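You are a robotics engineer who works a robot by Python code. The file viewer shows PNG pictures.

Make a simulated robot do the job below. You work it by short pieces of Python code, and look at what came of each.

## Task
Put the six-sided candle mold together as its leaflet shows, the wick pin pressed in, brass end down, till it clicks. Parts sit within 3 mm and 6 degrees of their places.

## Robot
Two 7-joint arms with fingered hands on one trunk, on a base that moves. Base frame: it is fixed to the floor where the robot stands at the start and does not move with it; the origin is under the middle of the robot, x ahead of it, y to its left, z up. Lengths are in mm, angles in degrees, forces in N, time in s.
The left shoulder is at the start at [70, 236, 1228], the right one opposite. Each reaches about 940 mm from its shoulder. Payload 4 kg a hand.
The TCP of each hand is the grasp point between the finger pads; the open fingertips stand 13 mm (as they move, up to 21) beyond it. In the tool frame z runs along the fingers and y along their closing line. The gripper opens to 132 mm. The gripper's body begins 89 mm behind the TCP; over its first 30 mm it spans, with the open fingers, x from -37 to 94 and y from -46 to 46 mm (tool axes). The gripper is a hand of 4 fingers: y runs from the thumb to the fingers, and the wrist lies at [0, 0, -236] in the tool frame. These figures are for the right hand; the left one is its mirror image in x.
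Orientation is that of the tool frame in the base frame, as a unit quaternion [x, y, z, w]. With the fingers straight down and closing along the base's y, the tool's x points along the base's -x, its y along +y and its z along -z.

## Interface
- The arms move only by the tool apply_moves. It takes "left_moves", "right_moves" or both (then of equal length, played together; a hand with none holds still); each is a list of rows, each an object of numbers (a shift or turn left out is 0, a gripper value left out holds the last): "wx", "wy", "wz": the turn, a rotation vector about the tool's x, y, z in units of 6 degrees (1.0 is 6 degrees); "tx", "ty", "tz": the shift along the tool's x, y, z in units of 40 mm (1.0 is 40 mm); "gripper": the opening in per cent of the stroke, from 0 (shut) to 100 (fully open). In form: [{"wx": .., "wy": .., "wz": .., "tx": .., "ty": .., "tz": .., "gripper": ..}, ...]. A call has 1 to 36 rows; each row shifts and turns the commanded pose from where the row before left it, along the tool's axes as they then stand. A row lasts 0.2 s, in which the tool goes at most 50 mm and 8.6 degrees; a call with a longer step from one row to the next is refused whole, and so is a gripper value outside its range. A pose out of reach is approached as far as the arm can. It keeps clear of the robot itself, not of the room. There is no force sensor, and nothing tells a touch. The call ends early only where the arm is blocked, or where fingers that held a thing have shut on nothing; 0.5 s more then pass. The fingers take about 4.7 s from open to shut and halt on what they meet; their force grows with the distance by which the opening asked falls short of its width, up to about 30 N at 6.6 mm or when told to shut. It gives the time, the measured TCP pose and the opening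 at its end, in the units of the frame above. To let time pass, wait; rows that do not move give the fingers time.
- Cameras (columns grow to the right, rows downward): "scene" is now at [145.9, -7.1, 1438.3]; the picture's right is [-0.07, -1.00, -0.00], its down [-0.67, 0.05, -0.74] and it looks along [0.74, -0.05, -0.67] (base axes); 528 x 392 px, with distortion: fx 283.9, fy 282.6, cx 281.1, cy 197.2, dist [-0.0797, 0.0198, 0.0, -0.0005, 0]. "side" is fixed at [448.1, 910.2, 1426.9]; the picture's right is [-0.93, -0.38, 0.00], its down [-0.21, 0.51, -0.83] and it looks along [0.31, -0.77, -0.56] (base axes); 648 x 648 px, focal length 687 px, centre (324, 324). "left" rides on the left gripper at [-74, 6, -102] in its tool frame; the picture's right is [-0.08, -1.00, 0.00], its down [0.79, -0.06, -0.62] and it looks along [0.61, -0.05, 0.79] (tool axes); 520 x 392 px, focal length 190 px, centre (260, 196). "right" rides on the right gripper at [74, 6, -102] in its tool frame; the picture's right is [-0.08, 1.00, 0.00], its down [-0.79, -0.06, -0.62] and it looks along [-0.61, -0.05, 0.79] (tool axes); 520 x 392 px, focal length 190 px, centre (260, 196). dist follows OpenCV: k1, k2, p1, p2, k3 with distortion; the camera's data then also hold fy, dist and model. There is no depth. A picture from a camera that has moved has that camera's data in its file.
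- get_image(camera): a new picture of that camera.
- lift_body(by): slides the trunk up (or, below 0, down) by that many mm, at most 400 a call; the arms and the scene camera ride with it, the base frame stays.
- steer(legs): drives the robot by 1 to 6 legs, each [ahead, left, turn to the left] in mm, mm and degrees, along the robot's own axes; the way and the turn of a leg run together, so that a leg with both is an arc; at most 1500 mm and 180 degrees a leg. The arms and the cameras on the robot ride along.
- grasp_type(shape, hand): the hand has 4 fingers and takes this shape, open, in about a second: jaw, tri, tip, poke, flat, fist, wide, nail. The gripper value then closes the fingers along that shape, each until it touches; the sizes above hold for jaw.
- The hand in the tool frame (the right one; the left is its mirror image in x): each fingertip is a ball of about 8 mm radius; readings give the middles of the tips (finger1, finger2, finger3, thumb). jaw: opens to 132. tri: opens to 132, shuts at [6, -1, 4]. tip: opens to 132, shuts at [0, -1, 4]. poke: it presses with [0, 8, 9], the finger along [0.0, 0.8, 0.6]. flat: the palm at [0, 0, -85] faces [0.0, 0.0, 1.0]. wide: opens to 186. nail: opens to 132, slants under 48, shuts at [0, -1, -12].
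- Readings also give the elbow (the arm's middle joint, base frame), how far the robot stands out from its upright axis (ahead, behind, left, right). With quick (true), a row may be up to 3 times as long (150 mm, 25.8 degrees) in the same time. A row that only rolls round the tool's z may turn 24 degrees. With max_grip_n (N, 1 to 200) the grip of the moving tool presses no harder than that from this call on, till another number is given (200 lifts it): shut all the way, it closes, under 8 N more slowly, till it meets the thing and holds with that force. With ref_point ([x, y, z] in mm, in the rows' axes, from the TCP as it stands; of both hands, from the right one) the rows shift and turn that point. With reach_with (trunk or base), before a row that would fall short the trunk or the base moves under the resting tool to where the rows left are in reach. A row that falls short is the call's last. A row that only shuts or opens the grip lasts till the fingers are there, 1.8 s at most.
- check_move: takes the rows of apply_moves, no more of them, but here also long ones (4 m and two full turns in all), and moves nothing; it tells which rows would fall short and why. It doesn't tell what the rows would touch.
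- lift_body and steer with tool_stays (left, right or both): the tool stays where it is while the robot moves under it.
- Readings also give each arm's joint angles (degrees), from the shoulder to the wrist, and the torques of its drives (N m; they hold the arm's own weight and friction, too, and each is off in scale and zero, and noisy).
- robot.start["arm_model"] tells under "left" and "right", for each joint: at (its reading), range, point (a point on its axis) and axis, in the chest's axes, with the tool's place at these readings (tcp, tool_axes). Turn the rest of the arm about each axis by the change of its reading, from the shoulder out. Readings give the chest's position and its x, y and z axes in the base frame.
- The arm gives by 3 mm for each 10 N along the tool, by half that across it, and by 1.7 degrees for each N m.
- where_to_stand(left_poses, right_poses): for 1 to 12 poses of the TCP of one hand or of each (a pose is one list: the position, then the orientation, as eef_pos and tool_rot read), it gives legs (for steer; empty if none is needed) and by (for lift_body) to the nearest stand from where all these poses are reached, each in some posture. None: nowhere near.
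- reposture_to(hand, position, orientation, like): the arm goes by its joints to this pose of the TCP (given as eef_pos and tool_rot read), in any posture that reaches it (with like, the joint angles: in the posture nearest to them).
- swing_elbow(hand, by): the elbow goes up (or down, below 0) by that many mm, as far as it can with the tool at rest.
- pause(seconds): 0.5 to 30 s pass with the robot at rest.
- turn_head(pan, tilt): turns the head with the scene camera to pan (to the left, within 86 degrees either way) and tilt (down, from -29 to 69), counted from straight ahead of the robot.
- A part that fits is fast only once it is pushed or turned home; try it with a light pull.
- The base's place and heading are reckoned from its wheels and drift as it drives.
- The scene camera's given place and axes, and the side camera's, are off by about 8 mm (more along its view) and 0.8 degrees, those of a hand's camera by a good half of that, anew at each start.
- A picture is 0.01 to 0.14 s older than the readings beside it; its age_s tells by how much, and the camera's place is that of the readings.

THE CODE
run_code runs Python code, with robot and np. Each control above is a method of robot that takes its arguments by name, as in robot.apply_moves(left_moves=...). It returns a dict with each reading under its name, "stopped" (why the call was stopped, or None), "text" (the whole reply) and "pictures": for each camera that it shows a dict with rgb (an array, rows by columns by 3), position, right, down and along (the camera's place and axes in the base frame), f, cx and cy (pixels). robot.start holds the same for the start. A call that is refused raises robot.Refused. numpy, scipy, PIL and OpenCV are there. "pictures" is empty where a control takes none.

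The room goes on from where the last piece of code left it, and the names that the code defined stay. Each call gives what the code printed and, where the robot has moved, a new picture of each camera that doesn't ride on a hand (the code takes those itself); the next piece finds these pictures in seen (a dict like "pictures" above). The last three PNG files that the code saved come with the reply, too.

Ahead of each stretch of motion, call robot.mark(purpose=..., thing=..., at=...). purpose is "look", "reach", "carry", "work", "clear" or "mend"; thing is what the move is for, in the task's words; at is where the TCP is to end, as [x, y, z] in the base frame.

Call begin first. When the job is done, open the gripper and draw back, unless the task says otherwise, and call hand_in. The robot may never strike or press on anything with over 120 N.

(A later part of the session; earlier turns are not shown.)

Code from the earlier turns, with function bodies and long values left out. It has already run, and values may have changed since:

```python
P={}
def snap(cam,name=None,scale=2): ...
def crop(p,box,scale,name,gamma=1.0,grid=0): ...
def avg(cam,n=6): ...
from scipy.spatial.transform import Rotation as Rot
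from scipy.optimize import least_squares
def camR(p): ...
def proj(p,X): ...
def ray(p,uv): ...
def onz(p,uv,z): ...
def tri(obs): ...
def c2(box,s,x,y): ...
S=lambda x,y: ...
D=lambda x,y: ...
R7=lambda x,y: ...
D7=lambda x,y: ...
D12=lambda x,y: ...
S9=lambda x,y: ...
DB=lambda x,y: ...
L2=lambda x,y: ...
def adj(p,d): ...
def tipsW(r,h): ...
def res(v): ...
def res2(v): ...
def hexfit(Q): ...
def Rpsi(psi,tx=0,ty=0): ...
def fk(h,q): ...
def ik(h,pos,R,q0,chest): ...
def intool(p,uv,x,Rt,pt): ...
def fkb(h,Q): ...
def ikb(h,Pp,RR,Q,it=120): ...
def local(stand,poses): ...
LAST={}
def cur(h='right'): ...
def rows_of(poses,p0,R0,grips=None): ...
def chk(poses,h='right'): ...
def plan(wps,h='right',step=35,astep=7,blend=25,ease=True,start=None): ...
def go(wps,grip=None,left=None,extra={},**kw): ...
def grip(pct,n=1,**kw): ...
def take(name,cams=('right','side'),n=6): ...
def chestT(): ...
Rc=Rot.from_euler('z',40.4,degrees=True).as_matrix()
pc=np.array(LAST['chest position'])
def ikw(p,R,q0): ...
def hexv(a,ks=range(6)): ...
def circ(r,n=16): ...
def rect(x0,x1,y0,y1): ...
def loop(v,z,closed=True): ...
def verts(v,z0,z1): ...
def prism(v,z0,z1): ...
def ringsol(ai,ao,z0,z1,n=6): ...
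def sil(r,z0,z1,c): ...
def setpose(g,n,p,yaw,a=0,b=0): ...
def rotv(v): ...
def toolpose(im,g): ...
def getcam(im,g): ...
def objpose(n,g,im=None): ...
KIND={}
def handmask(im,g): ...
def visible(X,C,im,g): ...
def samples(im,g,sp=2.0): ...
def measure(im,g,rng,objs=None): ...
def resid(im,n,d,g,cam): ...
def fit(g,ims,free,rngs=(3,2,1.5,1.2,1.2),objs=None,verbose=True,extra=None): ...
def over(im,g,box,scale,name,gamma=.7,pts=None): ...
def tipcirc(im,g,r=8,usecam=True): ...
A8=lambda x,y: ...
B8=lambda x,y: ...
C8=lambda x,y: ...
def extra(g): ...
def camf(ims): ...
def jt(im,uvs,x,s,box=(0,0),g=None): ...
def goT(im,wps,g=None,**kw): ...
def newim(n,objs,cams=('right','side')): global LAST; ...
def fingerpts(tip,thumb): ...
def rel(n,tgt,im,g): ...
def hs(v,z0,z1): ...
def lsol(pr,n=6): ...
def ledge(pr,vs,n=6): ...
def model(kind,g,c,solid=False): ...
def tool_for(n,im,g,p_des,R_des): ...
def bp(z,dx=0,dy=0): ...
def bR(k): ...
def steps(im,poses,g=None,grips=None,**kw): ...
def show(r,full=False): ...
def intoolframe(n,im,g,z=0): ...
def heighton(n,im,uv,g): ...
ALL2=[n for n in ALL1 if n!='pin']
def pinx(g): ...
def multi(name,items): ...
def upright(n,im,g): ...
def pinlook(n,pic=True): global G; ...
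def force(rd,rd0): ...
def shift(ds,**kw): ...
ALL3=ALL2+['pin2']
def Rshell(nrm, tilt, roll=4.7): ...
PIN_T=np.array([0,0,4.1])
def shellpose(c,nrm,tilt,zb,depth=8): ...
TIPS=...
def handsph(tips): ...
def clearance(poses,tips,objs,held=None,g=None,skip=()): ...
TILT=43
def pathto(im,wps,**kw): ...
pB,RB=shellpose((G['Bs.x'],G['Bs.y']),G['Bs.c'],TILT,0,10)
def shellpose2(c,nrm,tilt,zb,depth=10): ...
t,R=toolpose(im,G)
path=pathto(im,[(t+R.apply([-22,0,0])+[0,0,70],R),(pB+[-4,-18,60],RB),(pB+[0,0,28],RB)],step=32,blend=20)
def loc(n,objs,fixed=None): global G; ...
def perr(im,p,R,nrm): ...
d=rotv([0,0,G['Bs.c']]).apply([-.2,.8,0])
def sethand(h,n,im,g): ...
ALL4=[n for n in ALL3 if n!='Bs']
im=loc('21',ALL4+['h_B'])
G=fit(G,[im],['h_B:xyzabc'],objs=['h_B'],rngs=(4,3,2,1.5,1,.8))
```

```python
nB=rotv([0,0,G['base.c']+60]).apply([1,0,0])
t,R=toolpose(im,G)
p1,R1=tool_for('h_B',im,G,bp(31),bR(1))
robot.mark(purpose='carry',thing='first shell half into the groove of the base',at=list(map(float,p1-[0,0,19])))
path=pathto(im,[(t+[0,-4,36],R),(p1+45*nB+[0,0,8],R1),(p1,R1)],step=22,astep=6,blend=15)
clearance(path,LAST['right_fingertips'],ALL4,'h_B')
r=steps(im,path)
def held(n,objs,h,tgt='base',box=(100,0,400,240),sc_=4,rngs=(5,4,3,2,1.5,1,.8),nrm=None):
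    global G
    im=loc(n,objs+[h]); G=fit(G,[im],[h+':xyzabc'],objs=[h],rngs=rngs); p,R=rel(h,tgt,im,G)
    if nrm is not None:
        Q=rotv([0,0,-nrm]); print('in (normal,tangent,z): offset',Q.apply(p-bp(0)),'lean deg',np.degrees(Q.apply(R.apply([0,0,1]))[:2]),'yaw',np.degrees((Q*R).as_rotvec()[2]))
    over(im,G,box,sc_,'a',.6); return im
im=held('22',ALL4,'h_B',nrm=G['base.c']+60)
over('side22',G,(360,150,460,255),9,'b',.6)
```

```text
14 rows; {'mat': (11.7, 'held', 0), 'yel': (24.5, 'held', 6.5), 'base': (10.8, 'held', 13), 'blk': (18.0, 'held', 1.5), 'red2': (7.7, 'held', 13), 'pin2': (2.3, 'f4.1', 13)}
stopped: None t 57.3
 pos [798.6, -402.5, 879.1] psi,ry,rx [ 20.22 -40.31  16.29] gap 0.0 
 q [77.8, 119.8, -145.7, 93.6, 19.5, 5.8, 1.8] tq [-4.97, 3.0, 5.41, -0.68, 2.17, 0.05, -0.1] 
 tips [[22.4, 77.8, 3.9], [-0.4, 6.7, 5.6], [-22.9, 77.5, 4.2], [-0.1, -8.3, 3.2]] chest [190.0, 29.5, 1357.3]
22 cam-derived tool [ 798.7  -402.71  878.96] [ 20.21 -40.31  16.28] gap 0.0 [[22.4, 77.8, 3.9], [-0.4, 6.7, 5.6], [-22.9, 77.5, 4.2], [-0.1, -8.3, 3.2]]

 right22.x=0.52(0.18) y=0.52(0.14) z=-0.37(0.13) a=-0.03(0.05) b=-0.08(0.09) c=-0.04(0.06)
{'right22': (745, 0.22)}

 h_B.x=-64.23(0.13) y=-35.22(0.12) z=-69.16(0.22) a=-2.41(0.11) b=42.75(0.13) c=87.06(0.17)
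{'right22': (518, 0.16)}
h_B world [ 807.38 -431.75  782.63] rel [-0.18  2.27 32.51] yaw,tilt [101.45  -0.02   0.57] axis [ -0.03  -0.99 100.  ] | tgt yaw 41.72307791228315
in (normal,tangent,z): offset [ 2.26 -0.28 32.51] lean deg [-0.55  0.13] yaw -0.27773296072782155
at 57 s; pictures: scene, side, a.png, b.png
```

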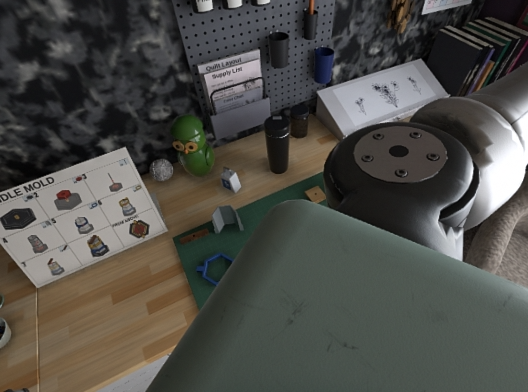

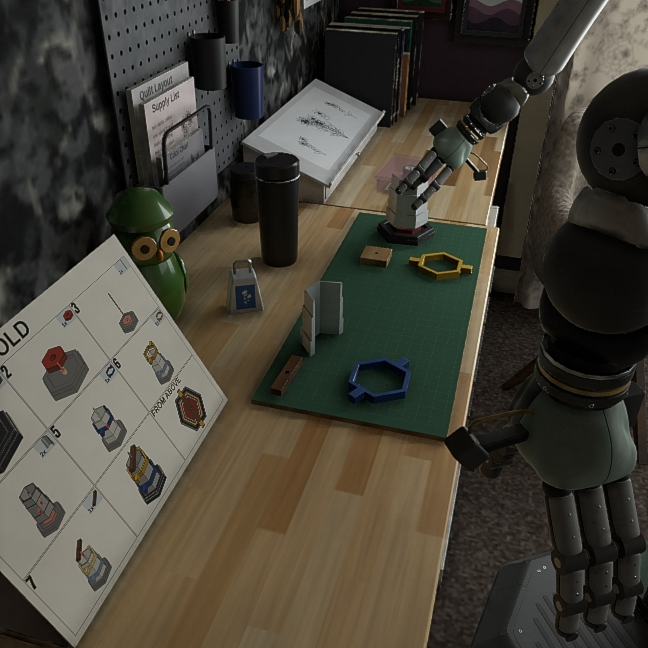

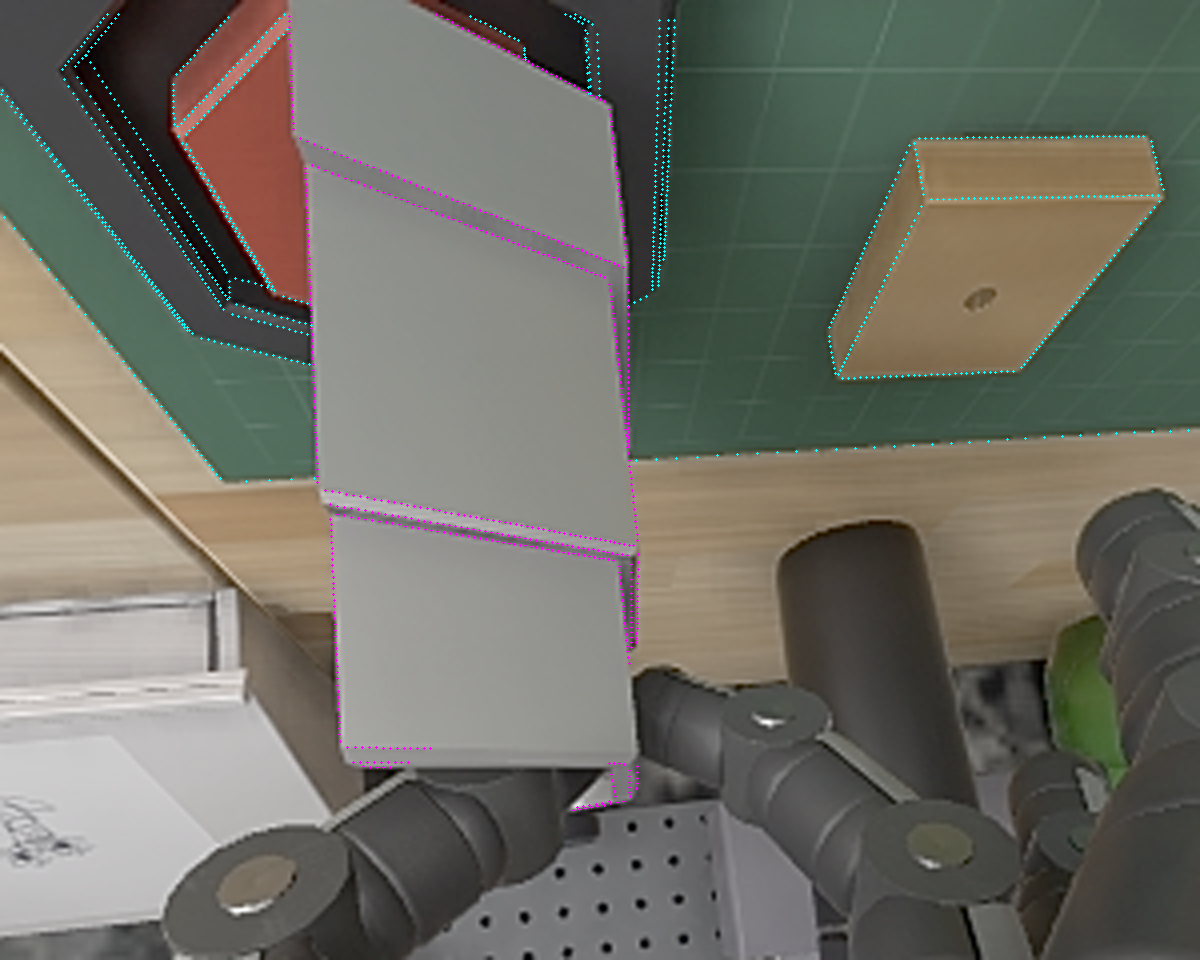

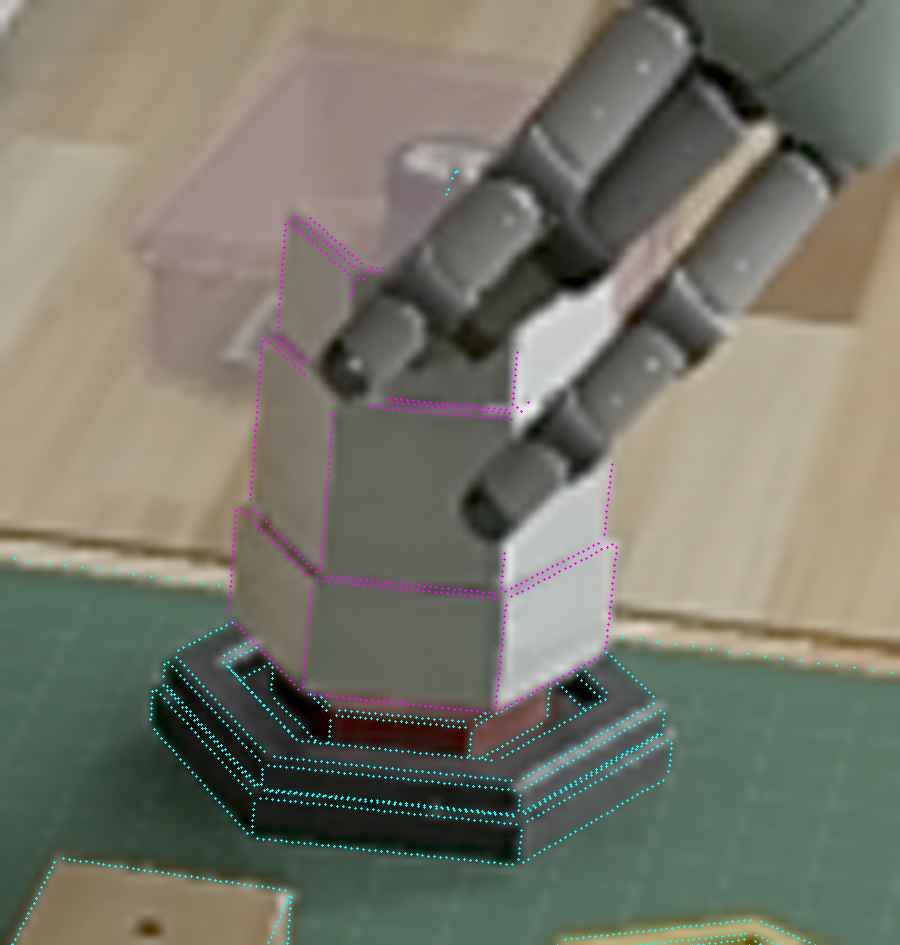

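```python
print(rotv([0,0,-G['base.c']-60]).apply(toolpose(im,G)[0]-p1))
def seat(k,z,dn=0,dt=0,yaw=0): return bp(z)+bR(k).apply([dn,dt,0]),bR(k)*rotv([0,0,yaw])
r=steps(im,[tool_for('h_B',im,G,*seat(1,z,dn,-.3,.2)) for z,dn in ((30,1.1),(27.5,.7),(25.5,.7))])
im=held('23',ALL4,'h_B',nrm=G['base.c']+60,rngs=(2,1.5,1,.8))
```

```text
[ 1.5  -0.05  1.91]
stopped: None t 58.3
 pos [797.4, -404.1, 870.9] psi,ry,rx [ 20.62 -40.06  15.88] gap 0.0 
 q [83.2, 122.1, -146.7, 92.9, 15.0, 6.3, -2.2] tq [-5.29, 1.44, 6.2, -0.91, 2.02, 0.22, -0.04] 
 tips [[22.4, 77.8, 3.9], [-0.4, 6.7, 5.6], [-22.9, 77.5, 4.2], [-0.1, -8.3, 3.2]] chest [188.6, 29.2, 1357.8]
23 cam-derived tool [ 797.58 -403.88  870.92] [ 20.67 -40.02  15.89] gap 0.0 [[22.4, 77.8, 3.9], [-0.4, 6.7, 5.6], [-22.9, 77.5, 4.2], [-0.1, -8.3, 3.2]]

 right23.x=1.02(0.16) y=0.75(0.13) z=0.35(0.11) a=-0.04(0.05) b=-0.15(0.09) c=-0.00(0.06)
{'right23': (806, 0.22)}

 h_B.x=-64.25(0.13) y=-35.31(0.13) z=-69.05(0.23) a=-2.51(0.12) b=42.79(0.13) c=87.13(0.18)
{'right23': (528, 0.17)}
h_B world [ 806.75 -433.92  775.73] rel [-0.81  0.09 25.61] yaw,tilt [101.94   0.1   -0.23] axis [  0.18   0.4  100.  ] | tgt yaw 41.72307791228315
in (normal,tangent,z): offset [ 0.26  0.77 25.61] lean deg [ 0.2  -0.15] yaw 0.21374529810805037
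at 58 s; pictures: scene, side, a.png
```

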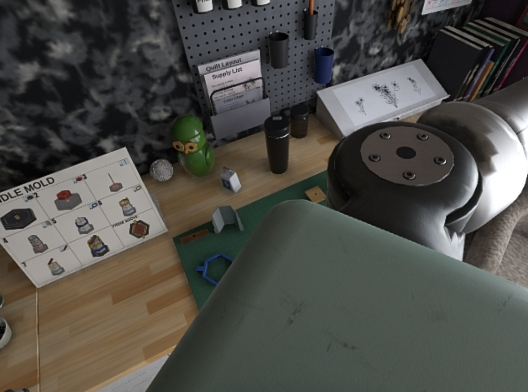

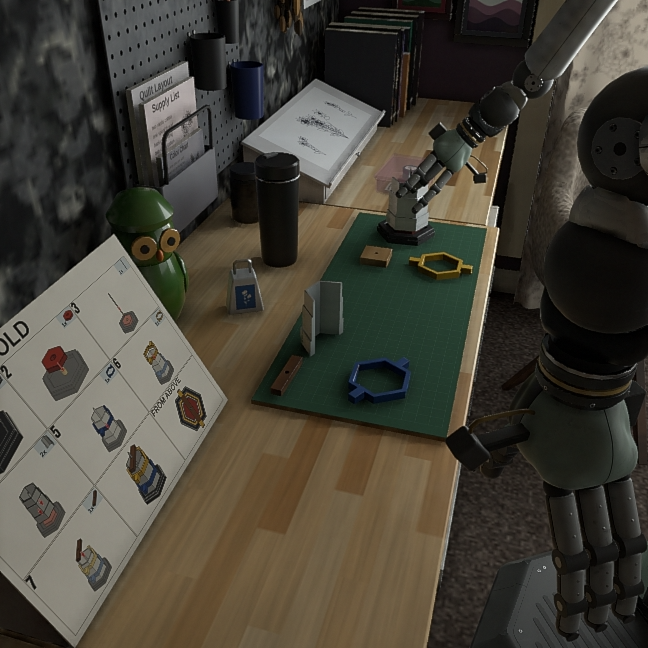

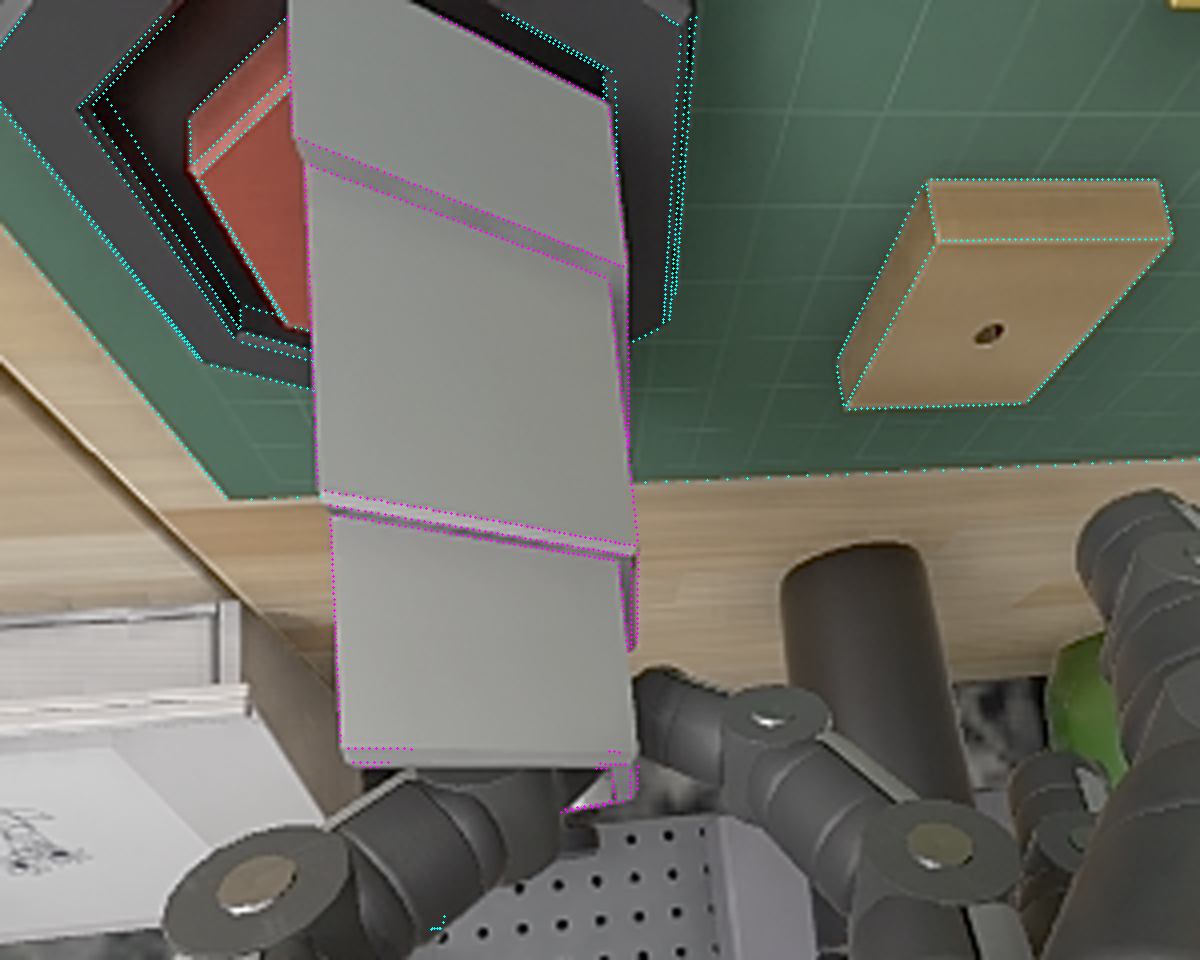

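```python
pf,Rf=tool_for('h_B',im,G,*seat(1,11.5,.35,-.3,.2)); t,R=toolpose(im,G)
print(robot.check_move(right_moves=rows_of([(pf,Rf)],t,R))['text'],LAST['right_elbow'])
def manifold(q,dz=0):
    p,Rm,_=fk('right',q); p=p+[0,0,dz]; out=[]
    for sg in(-1,1):
        x=np.array(q,float)
        for k in range(7):
            j1=q[0]+sg*10*k
            def f(v):
                a,b,_=fk('right',np.r_[j1,v]); return np.r_[a-p,200*Rot.from_matrix(b@Rm.T).as_rotvec()]
            x=np.r_[j1,least_squares(f,x[1:]).x]; out.append(np.r_[x,(Rc@fk('right',x)[2][3]+pc)])
    out=np.array(out); print(out[np.argsort(out[:,0])].round(1))
manifold(np.array(LAST['right_joint angles'])); manifold(np.array(LAST['right_joint angles']),-14)
```

```text
every row is in reach
right fingertips at the last pose, as now bent (base frame): [[764.0, -332.0, 841.0], [800.0, -396.0, 853.0], [797.0, -324.0, 872.0], [803.0, -411.0, 854.0]] [458.7, -445.5, 1355.4]
[[  23.2   98.2 -124.6   88.9   51.3   -6.5   23.2  598.7 -386.1 1372.3]
 [  33.2   99.4 -132.1   89.3   49.1   -5.2   21.7  590.2 -392.1 1374.1]
 [  43.2  101.2 -138.8   89.8   46.2   -3.6   19.6  578.7 -399.5 1375.7]
 [  53.2  104.  -144.3   90.4   42.    -1.6   16.7  562.2 -409.2 1376.8]
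 [  63.2  108.3 -147.8   91.2   35.9    1.    12.3  537.8 -421.6 1375.6]
 [  73.2  114.4 -148.7   92.1   26.9    3.9    6.1  502.9 -435.7 1368.6]
 [  83.2  122.1 -146.7   92.9   15.     6.3   -2.2  458.8 -447.3 1351.1]
 [  83.2  122.1 -146.7   92.9   15.     6.3   -2.2  458.8 -447.3 1351.1]
 [  93.2  130.6 -142.5   93.3    1.     7.3  -11.8  412.6 -451.1 1320.2]
 [ 103.2  138.8 -136.7   93.   -13.7    6.5  -22.   373.  -443.9 1278.1]
 [ 113.2  146.1 -129.9   92.   -27.9    3.6  -31.8  345.7 -426.  1230. ]
 [ 123.2  152.2 -122.4   90.5  -41.    -1.1  -41.   332.9 -399.8 1181.2]
 [ 133.2  157.  -114.3   88.7  -52.8   -7.4  -49.4  334.1 -367.9 1136.1]
 [ 143.2  160.5 -105.5   86.6  -63.2  -15.2  -56.9  347.8 -333.3 1097.8]]
[[  23.2   95.4 -126.    86.5   52.5   -7.6   24.5  603.6 -382.9 1357.2]
 [  33.2   96.3 -134.3   86.7   51.    -6.7   23.4  598.  -387.1 1358.6]
 [  43.2   97.6 -141.9   87.1   49.    -5.4   21.8  590.1 -392.6 1360.2]
 [  53.2   99.9 -148.5   87.6   46.    -3.7   19.6  578.1 -400.4 1361.9]
 [  63.2  103.6 -153.    88.3   41.    -1.2   15.9  558.5 -411.8 1362.9]
 [  73.2  109.6 -154.4   89.4   32.9    2.2    9.9  526.5 -427.1 1360.1]
 [  83.2  117.9 -152.2   90.5   20.9    5.5    1.2  480.9 -442.2 1347.2]
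 [  83.2  117.9 -152.2   90.5   20.9    5.5    1.2  480.9 -442.2 1347.2]
 [  93.2  127.4 -147.2   91.1    6.1    7.5   -9.4  429.9 -449.6 1319.6]
 [ 103.2  136.5 -140.7   91.1   -9.5    7.2  -20.5  384.8 -444.5 1278.7]
 [ 113.2  144.6 -133.2   90.2  -24.6    4.7  -31.3  353.2 -427.3 1230.6]
 [ 123.2  151.4 -125.1   88.7  -38.3    0.1  -41.4  337.1 -400.7 1181.4]
 [ 133.2  156.6 -116.5   86.8  -50.4   -6.3  -50.4  336.1 -368.2 1135.9]
 [ 143.2  160.5 -107.3   84.7  -61.1  -14.2  -58.5  348.3 -332.7 1097.2]]
at 58 s; pictures: scene, side
```

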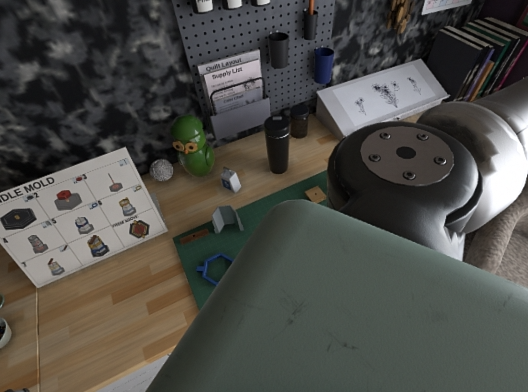

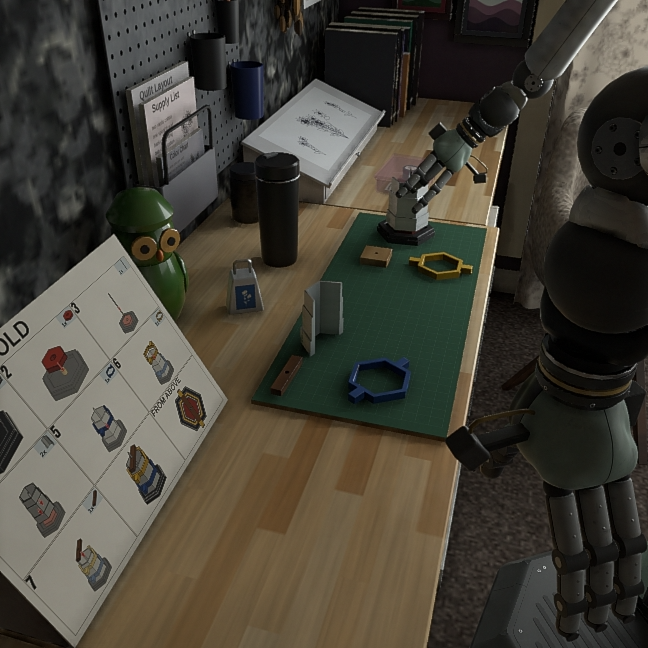

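```python
Rn=objpose('h_B',G,im)[1]
r=steps(im,[tool_for('h_B',im,G,seat(1,z,.4,-.3)[0],Rn) for z in (25,23.8,22.6,21.4,20.2,19,17.8,16.6)])
rd0=P[im]['rd']
im=held('24',ALL4,'h_B',nrm=G['base.c']+60,rngs=(2,1.5,1,.8))
```

```text
stopped: None t 60.3
 pos [799.3, -403.4, 863.0] psi,ry,rx [ 20.62 -40.06  15.88] gap 0.0 
 q [90.1, 126.3, -146.0, 92.2, 7.8, 7.2, -7.4] tq [-5.93, -0.46, 6.86, -0.21, 2.01, 0.25, -0.09] 
 tips [[22.4, 77.8, 3.9], [-0.4, 6.7, 5.6], [-22.9, 77.5, 4.2], [-0.1, -8.3, 3.2]] chest [188.9, 29.1, 1355.4]
24 cam-derived tool [ 799.23 -403.77  863.2 ] [ 20.65 -40.05  15.92] gap 0.0 [[22.4, 77.8, 3.9], [-0.4, 6.7, 5.6], [-22.9, 77.5, 4.2], [-0.1, -8.3, 3.2]]

 right24.x=1.02(0.13) y=0.82(0.11) z=-0.44(0.10) a=-0.10(0.05) b=-0.11(0.08) c=0.02(0.06)
{'right24': (932, 0.21)}

 h_B.x=-64.67(0.18) y=-35.11(0.13) z=-68.96(0.23) a=-2.30(0.12) b=43.09(0.18) c=86.93(0.18)
{'right24': (503, 0.14)}
h_B world [ 807.97 -433.67  767.01] rel [ 0.41  0.35 16.89] yaw,tilt [101.81   0.46  -0.13] axis [  0.8    0.23 100.  ] | tgt yaw 41.72307791228315
in (normal,tangent,z): offset [ 0.26 -0.47 16.89] lean deg [ 0.04 -0.47] yaw 0.08818226836968499
at 60 s; pictures: scene, side, a.png
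```

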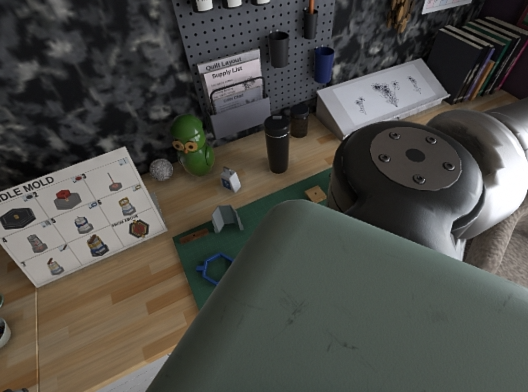

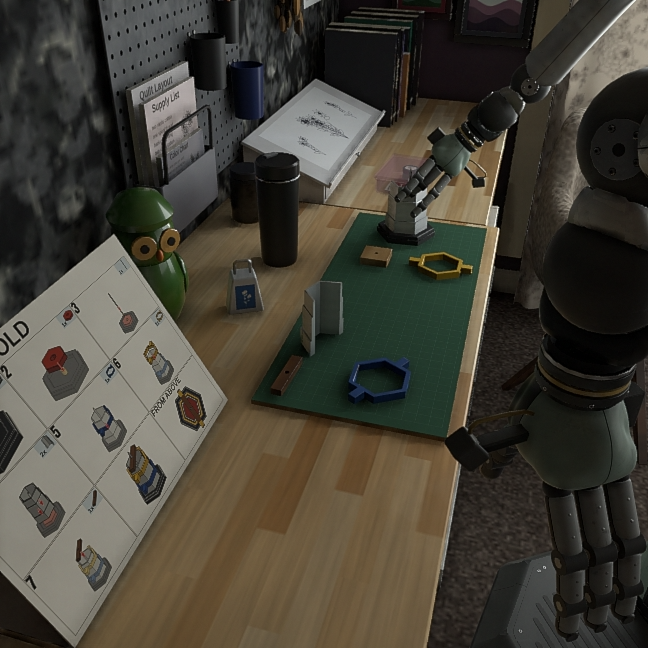

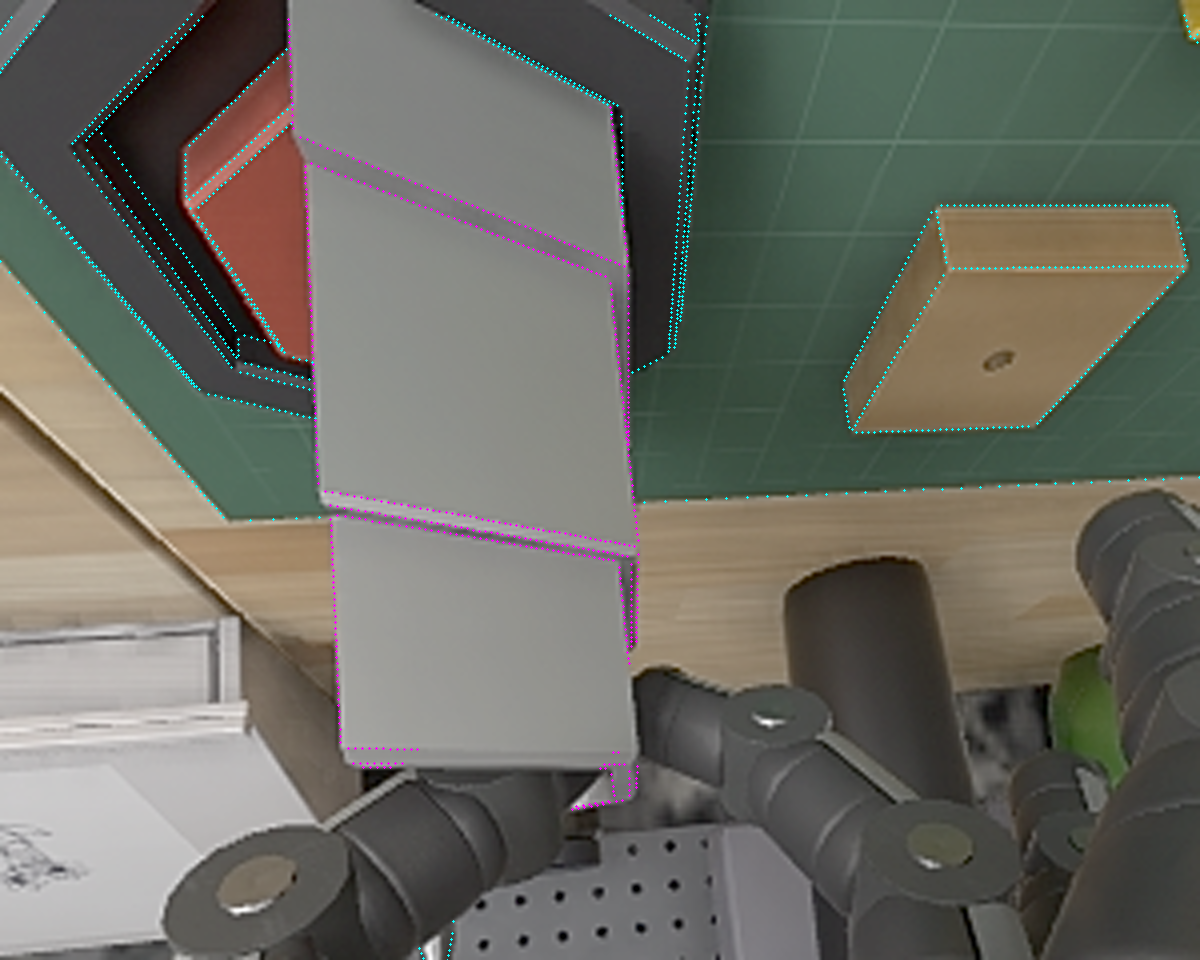

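```python
Rn=objpose('h_B',G,im)[1]
r=steps(im,[tool_for('h_B',im,G,seat(1,z,.3,0.1)[0],Rn) for z in (15.5,14,12.8,11.8)])
im=held('25',ALL4,'h_B',nrm=G['base.c']+60,rngs=(2,1.5,1,.8))
assert objpose('h_B',G,im)[0][2]-G['zm']<13.2
robot.mark(purpose='clear',thing='first shell half',at=list(map(float,toolpose(im,G)[0]+bR(1).apply([2,22,45]))))
r=shift(bR(1).apply([(.2,.1,0),(.7,.3,0),(1.1,.6,.3)]),grips=[10,10,10])
KIND['B2']='shell'; setpose(G,'B2',(G['base.x'],G['base.y'],G['B_f']),G['base.c']+60); ALL5=ALL4+['B2']
im=loc('26',ALL5,ALL4)
G=fit(G,[im],[im+':xyzabc','base:xyc','red2:xyc','B2:xyzabc'],rngs=(2,1.5,1,.8)); rel('B2','base',im,G); rel('red2','base',im,G)
over(im,G,(100,0,400,280),4,'a',.6)
```

```text
stopped: None t 61.6
 pos [797.8, -402.8, 857.7] psi,ry,rx [ 20.58 -40.08  15.75] gap 0.0 
 q [94.3, 128.2, -146.7, 91.1, 4.7, 7.5, -10.4] tq [-7.02, -1.32, 6.45, 0.23, 1.3, 0.2, -0.03] 
 tips [[22.4, 77.8, 3.9], [-0.4, 6.7, 5.6], [-22.9, 77.5, 4.2], [-0.1, -8.3, 3.2]] chest [190.5, 30.2, 1359.5]
25 cam-derived tool [ 798.06 -402.82  857.78] [ 20.59 -40.06  15.8 ] gap 0.0 [[22.4, 77.8, 3.9], [-0.4, 6.7, 5.6], [-22.9, 77.5, 4.2], [-0.1, -8.3, 3.2]]

 right25.x=0.90(0.12) y=0.48(0.10) z=0.07(0.08) a=-0.09(0.04) b=-0.12(0.07) c=-0.00(0.05)
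{'right25': (992, 0.2)}

 h_B.x=-63.52(0.20) y=-35.61(0.14) z=-69.38(0.26) a=-2.76(0.13) b=42.39(0.18) c=87.38(0.22)
{'right25': (470, 0.17)}
h_B world [ 807.89 -433.39  762.6 ] rel [ 0.33  0.63 12.48] yaw,tilt [102.02  -0.34  -0.44] axis [ -0.59   0.77 100.  ] | tgt yaw 41.72307791228315
in (normal,tangent,z): offset [ 0.55 -0.45 12.48] lean deg [0.5  0.24] yaw 0.2942719759900429
stopped: None t 63.6
 pos [797.2, -401.1, 857.0] psi,ry,rx [ 20.58 -40.08  15.75] gap 14.3 
 q [94.3, 128.3, -146.9, 91.4, 4.8, 7.2, -10.5] tq [-6.61, -0.98, 7.0, -0.53, 1.92, -0.14, -0.1] 
 tips [[23.2, 103.5, -11.6], [0.1, 15.1, 4.9], [-23.4, 101.3, -10.9], [0.0, -17.5, 2.6]] chest [190.0, 30.6, 1359.4]
26 cam-derived tool [ 796.9  -401.34  856.97] [ 20.56 -40.06  15.77] gap 14.3 [[23.2, 103.5, -11.6], [0.1, 15.1, 4.9], [-23.4, 101.3, -10.9], [0.0, -17.5, 2.6]]

 right26.x=0.69(0.11) y=-0.19(0.09) z=0.18(0.08) a=-0.13(0.04) b=-0.08(0.07) c=-0.01(0.05)
{'right26': (1099, 0.2)}

 right26.x=0.18(0.21) y=-0.64(0.15) z=0.22(0.09) a=-0.05(0.04) b=-0.07(0.07) c=-0.10(0.08)
 base.x=806.98(0.22) y=-434.36(0.12) c=41.57(0.13)
 red2.x=807.95(0.28) y=-434.35(0.18) c=102.10(0.52)
 B2.x=807.22(0.29) y=-433.85(0.19) z=12.12(0.19) a=-0.01(0.10) b=-0.04(0.17) c=101.86(0.21)
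{'right26': (1613, 0.17)}
B2 world [ 807.22 -433.85  762.24] rel [ 0.25  0.51 12.12] yaw,tilt [101.86  -0.04  -0.01] axis [ -0.07   0.01 100.  ] | tgt yaw 41.56678155427949
red2 world [ 807.95 -434.35  762.22] rel [ 0.97  0.02 12.1 ] yaw,tilt [102.1   0.   -0. ] axis [  0.   0. 100.] | tgt yaw 41.56678155427949
at 64 s; pictures: scene, side, a.png
```

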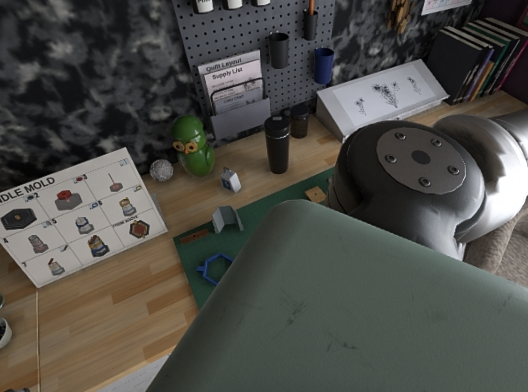

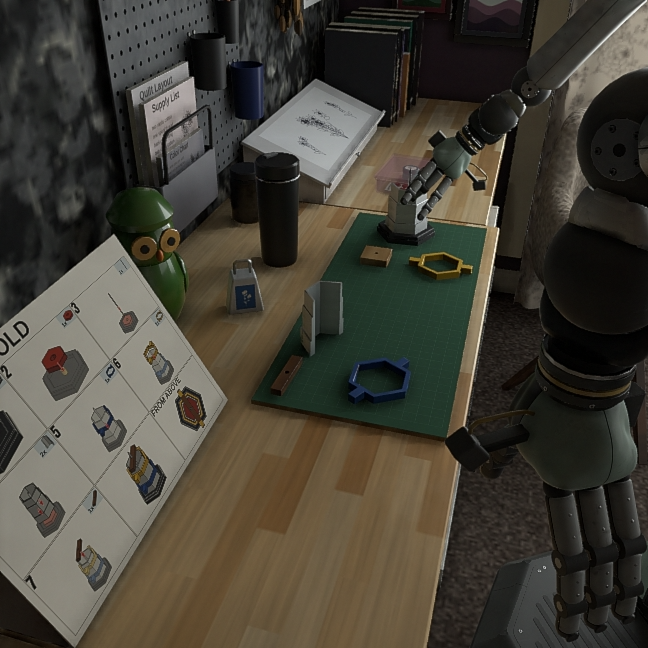

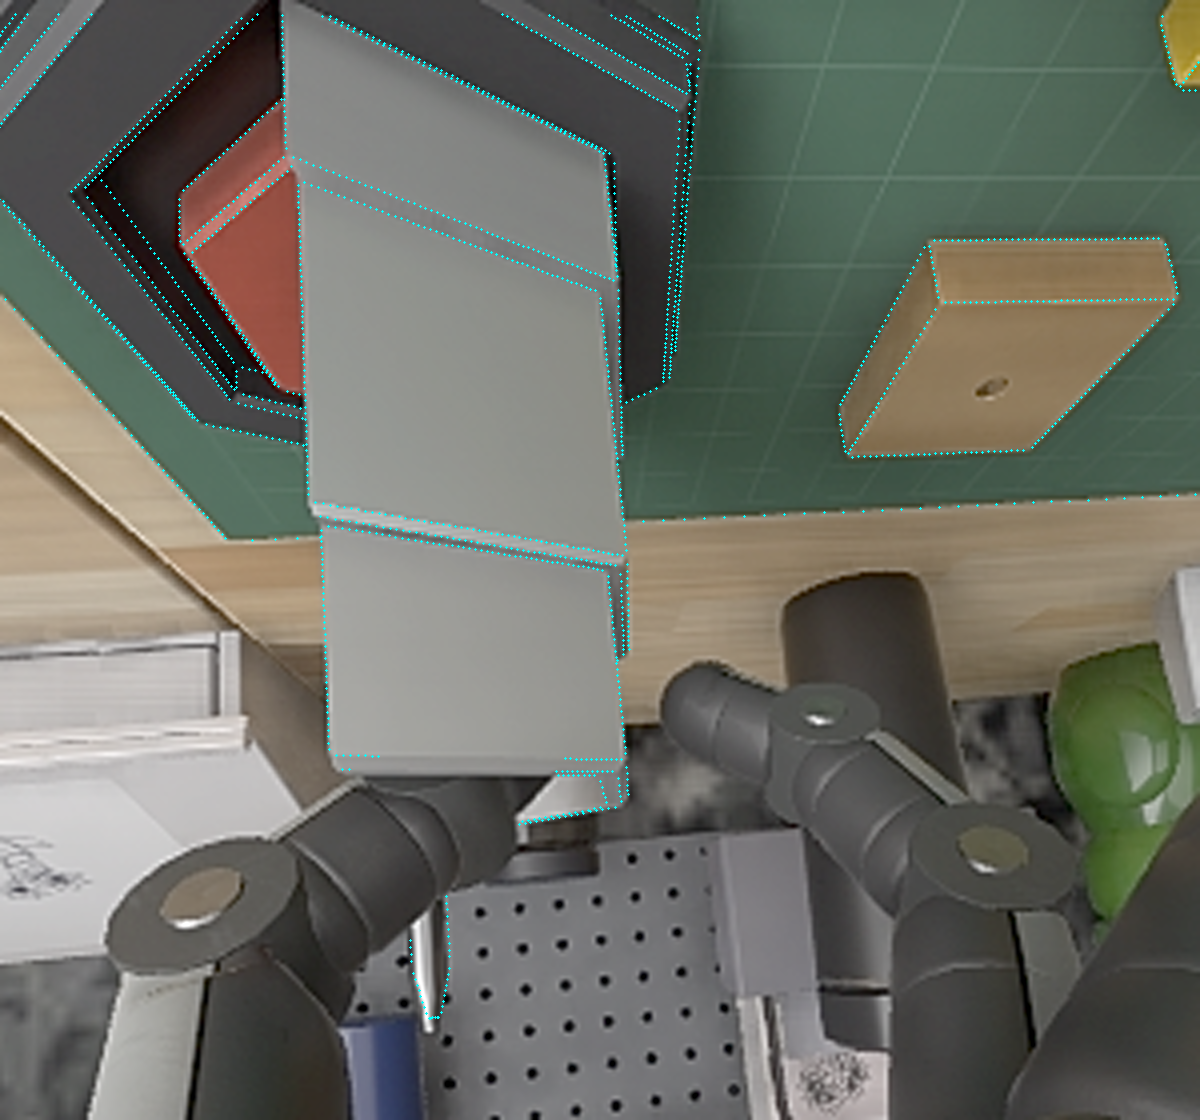

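```python
setpose(G,'pin2',(G['base.x'],G['base.y'],14.9),0)
t,R=toolpose(im,G); L_=bR(1)
pA,RA=shellpose2((G['A.x'],G['A.y']),G['A.c'],TILT,0)
out=[(t+L_.apply(d),R) for d in [(0,1.2,3),(0,3,9),(0,6,18),(0.5,10,30)]]
clearance([(t,R)]+out,LAST['right_fingertips'],ALL5)
rest=plan([(t+L_.apply([12,20,52]),R),(pA+[-10,-45,58],RA),(pA+[0,0,28],RA)],start=out[-1],step=40,blend=20)
clearance(out[-1:]+rest,TIPS['tip_open'],ALL5)
print(robot.check_move(right_moves=rows_of(out+rest+[(pA,RA)],t,R))['text'])
```

```text
5 rows; {'pin2': (0.3, 'f4.0', 0), 'B2': (3.1, 'f4.1', 2.25)}
14 rows; {'A': (10.5, 'f2.0', 13), 'pin2': (5.3, 'f4.0', 0), 'B2': (7.8, 'f4.0', 0)}
every row is in reach
right fingertips at the last pose, as now bent (base frame): [[725.0, 16.0, 846.0], [817.0, 27.0, 845.0], [736.0, 49.0, 877.0], [848.0, 20.0, 844.0]]
at 64 s; pictures: scene, side
```

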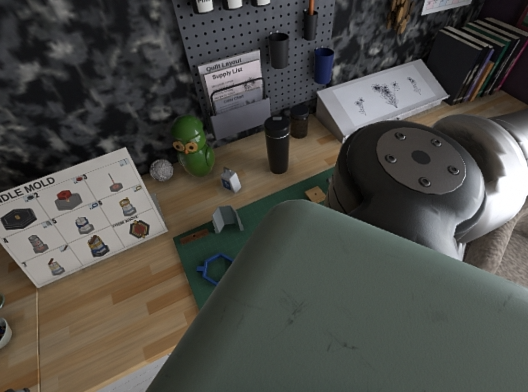

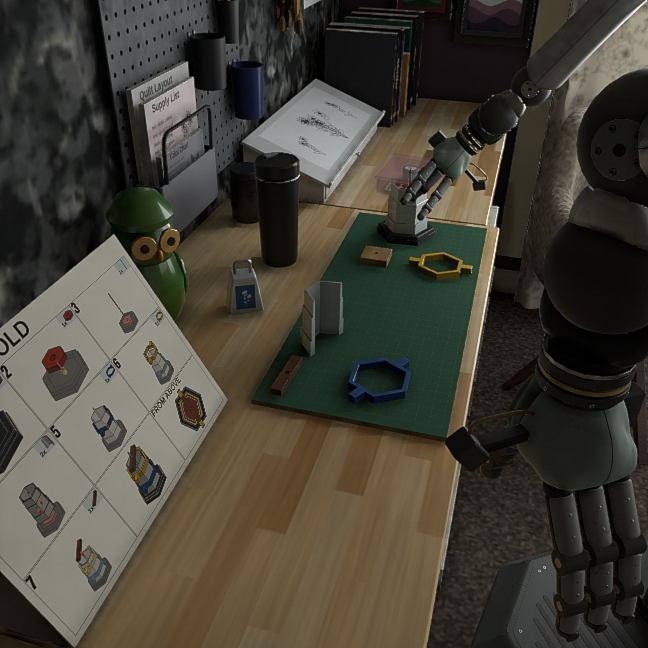

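```python
robot.mark(purpose='reach',thing='second shell half of the mold',at=list(map(float,pA)))
r=steps(im,out+rest)
im=loc('27',ALL5); perr(im,pA,RA,G['A.c']+180)
over(im,G,(0,0,520,392),2.4,'a',.6); over('side27',G,(360,150,460,255),9,'b',.6)
clearance([toolpose(im,G),(pA,RA)],LAST['right_fingertips'],ALL5)
```

```text
stopped: None t 67.5
 pos [831.6, 21.9, 877.1] psi,ry,rx [79.64 -4.73 43.22] gap 12.8 
 q [73.9, 82.9, -122.2, 96.1, -4.5, 15.9, -23.1] tq [9.04, 3.53, 7.1, 0.84, 1.47, 0.33, -0.01] 
 tips [[23.2, 103.5, -11.6], [0.1, 15.1, 4.9], [-23.4, 101.3, -10.9], [-0.2, -17.2, 4.1]] chest [189.5, 29.6, 1357.0]
27 cam-derived tool [832.03  21.59 876.68] [79.62 -4.77 43.16] gap 12.8 [[23.2, 103.5, -11.6], [0.1, 15.1, 4.9], [-23.4, 101.3, -10.9], [-0.2, -17.2, 4.1]]

 right27.x=0.27(0.07) y=-0.12(0.14) z=-0.14(0.10) a=0.09(0.05) b=0.04(0.04) c=-0.03(0.04)
{'right27': (1156, 0.08)}
err normal,tangent,z [ 0.15 -1.44 28.94] rot [-0.22 -0.29  0.23]
2 rows; {'A': (5.0, 'f2.0', 1)}
at 67 s; pictures: scene, side, a.png, b.png
```

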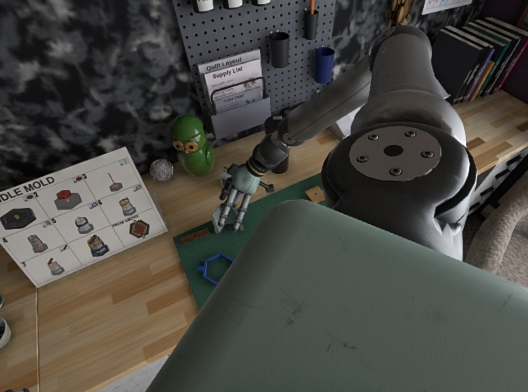

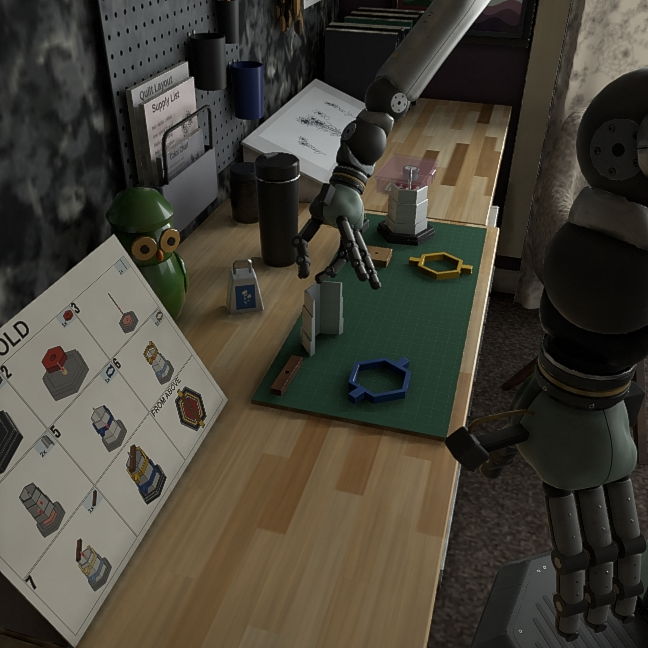

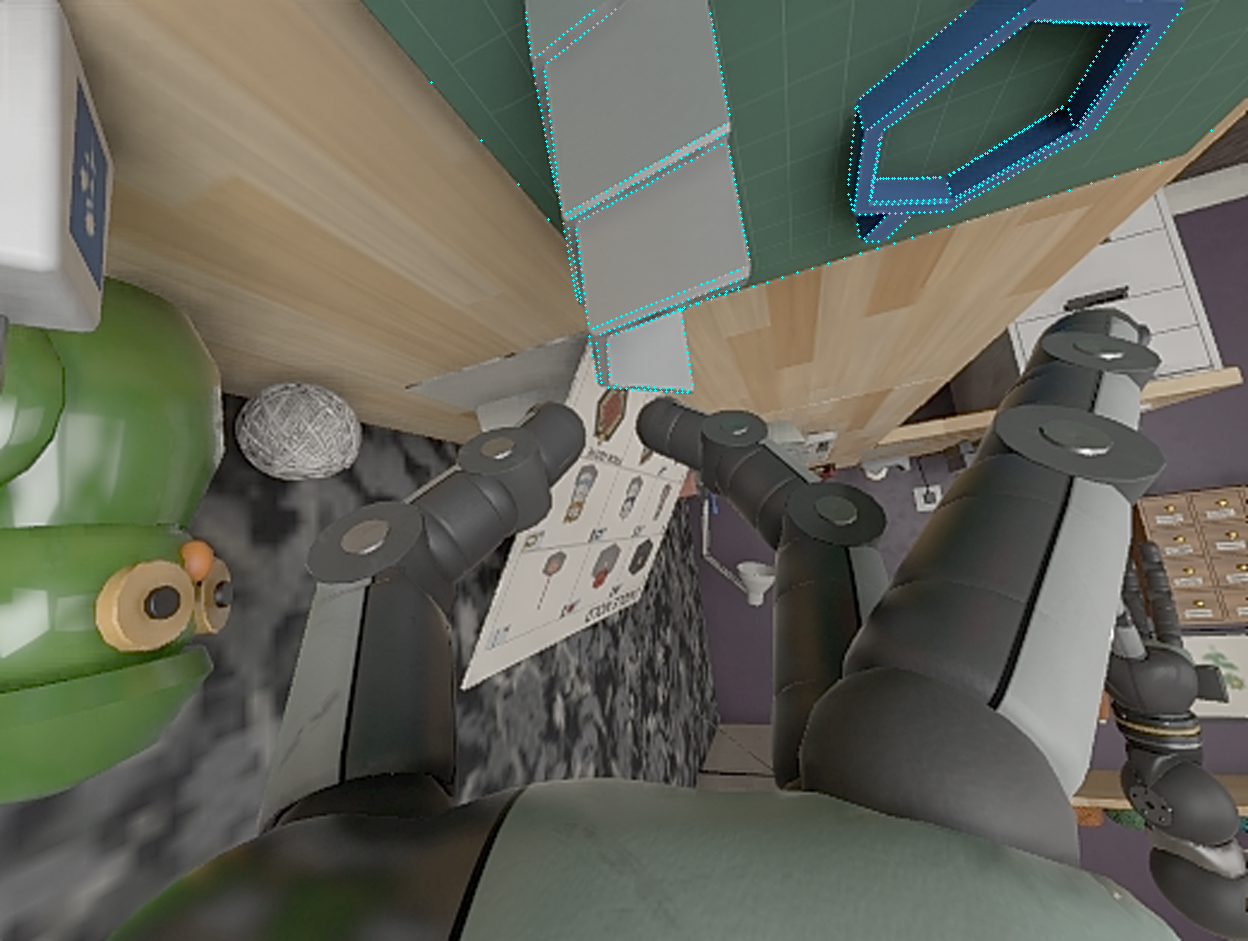

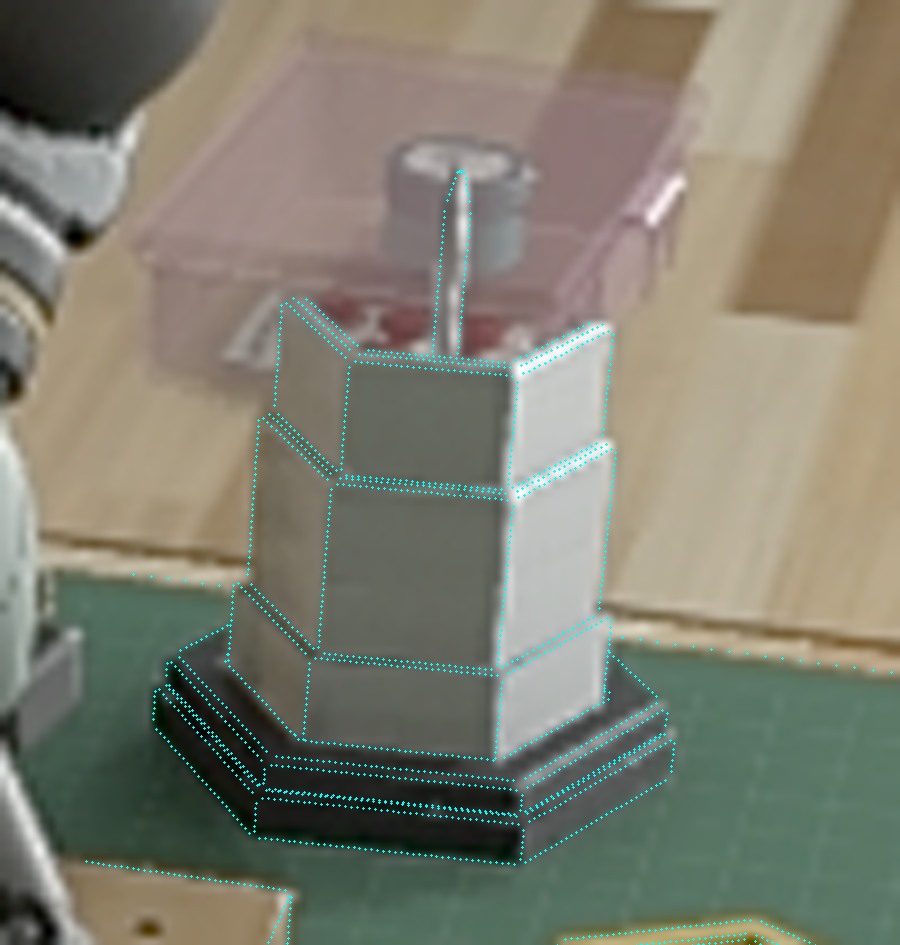

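```python
tA=rotv([0,0,G['A.c']+180]).apply([0,1,0])
r=steps(im,pathto(im,[(pA+0.8*tA-[0,0,.5],RA)],step=10))
im=loc('28',ALL5); perr(im,pA,RA,G['A.c']+180)
t,Q=toolpose(im,G); e=rotv([0,0,-G['A.c']-180]).apply(t-pA); assert abs(e[0])<1.5 and abs(e[1])<2.5
r=shift([rotv([0,0,G['A.c']+180]).apply([-e[0],(0.8-e[1])*.8,0]),(0,0,0)],grips=[0,0],max_grip_n=14)
ALL6=[n for n in ALL5 if n!='A']
sethand('h_A','A','right28',G)
im=held('29',ALL6,'h_A',tgt='A',box=(150,0,450,280))
clearance([tool_for('h_A',im,G,*seat(4,z,dn)) for z,dn in((70,8),(30,1.5),(12.2,0.3))],LAST['right_fingertips'],ALL6)
```

```text
stopped: None t 68.8
 pos [830.4, 18.4, 844.4] psi,ry,rx [79.63 -5.13 42.89] gap 12.8 
 q [69.0, 79.1, -123.0, 92.0, 1.6, 15.9, -22.0] tq [9.1, 4.4, 6.19, 0.19, 1.45, 0.28, -0.04] 
 tips [[23.2, 103.5, -11.6], [0.1, 15.1, 4.9], [-23.4, 101.3, -10.9], [-0.2, -17.2, 4.1]] chest [189.6, 29.7, 1357.0]
28 cam-derived tool [830.77  19.01 844.55] [79.56 -5.19 42.9 ] gap 12.8 [[23.2, 103.5, -11.6], [0.1, 15.1, 4.9], [-23.4, 101.3, -10.9], [-0.2, -17.2, 4.1]]

 right28.x=1.03(0.05) y=0.03(0.13) z=1.05(0.09) a=0.12(0.05) b=0.00(0.04) c=-0.10(0.04)
{'right28': (1245, 0.17)}
err normal,tangent,z [-0.02  1.05 -2.  ] rot [-0.07  0.06 -0.16]
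stopped: None t 70.5
 pos [830.8, 18.9, 844.9] psi,ry,rx [79.63 -5.13 42.89] gap 0.0 
 q [69.1, 79.1, -122.9, 92.1, 1.5, 15.8, -22.0] tq [9.84, 4.95, 6.49, 0.38, 1.45, 0.52, -0.11] 
 tips [[23.0, 89.5, -0.9], [-0.4, 6.2, 4.2], [-23.3, 87.6, -1.1], [0.0, -8.8, 4.2]] chest [189.8, 29.8, 1357.0]
29 cam-derived tool [831.17  19.51 845.02] [79.56 -5.18 42.9 ] gap 0.0 [[23.0, 89.5, -0.9], [-0.4, 6.2, 4.2], [-23.3, 87.6, -1.1], [0.0, -8.8, 4.2]]

 right29.x=0.82(0.23) y=0.34(0.29) z=0.76(0.24) a=0.16(0.07) b=0.02(0.07) c=-0.09(0.08)
{'right29': (740, 0.18)}

 h_A.x=-63.02(0.14) y=26.64(0.15) z=-74.55(0.25) a=-3.76(0.11) b=42.93(0.13) c=-92.08(0.21)
{'right29': (469, 0.09)}
h_A world [801.23  31.16 750.04] rel [-0.08  0.39 -0.08] yaw,tilt [-14.68  -0.06   0.21] axis [ -0.11  -0.36 100.  ] | tgt yaw -14.302700653189888
3 rows; {'pin2': (2.8, 'f2.1', 2), 'B2': (3.2, 'f1.0', 1.5)}
at 71 s; pictures: scene, side, a.png
```

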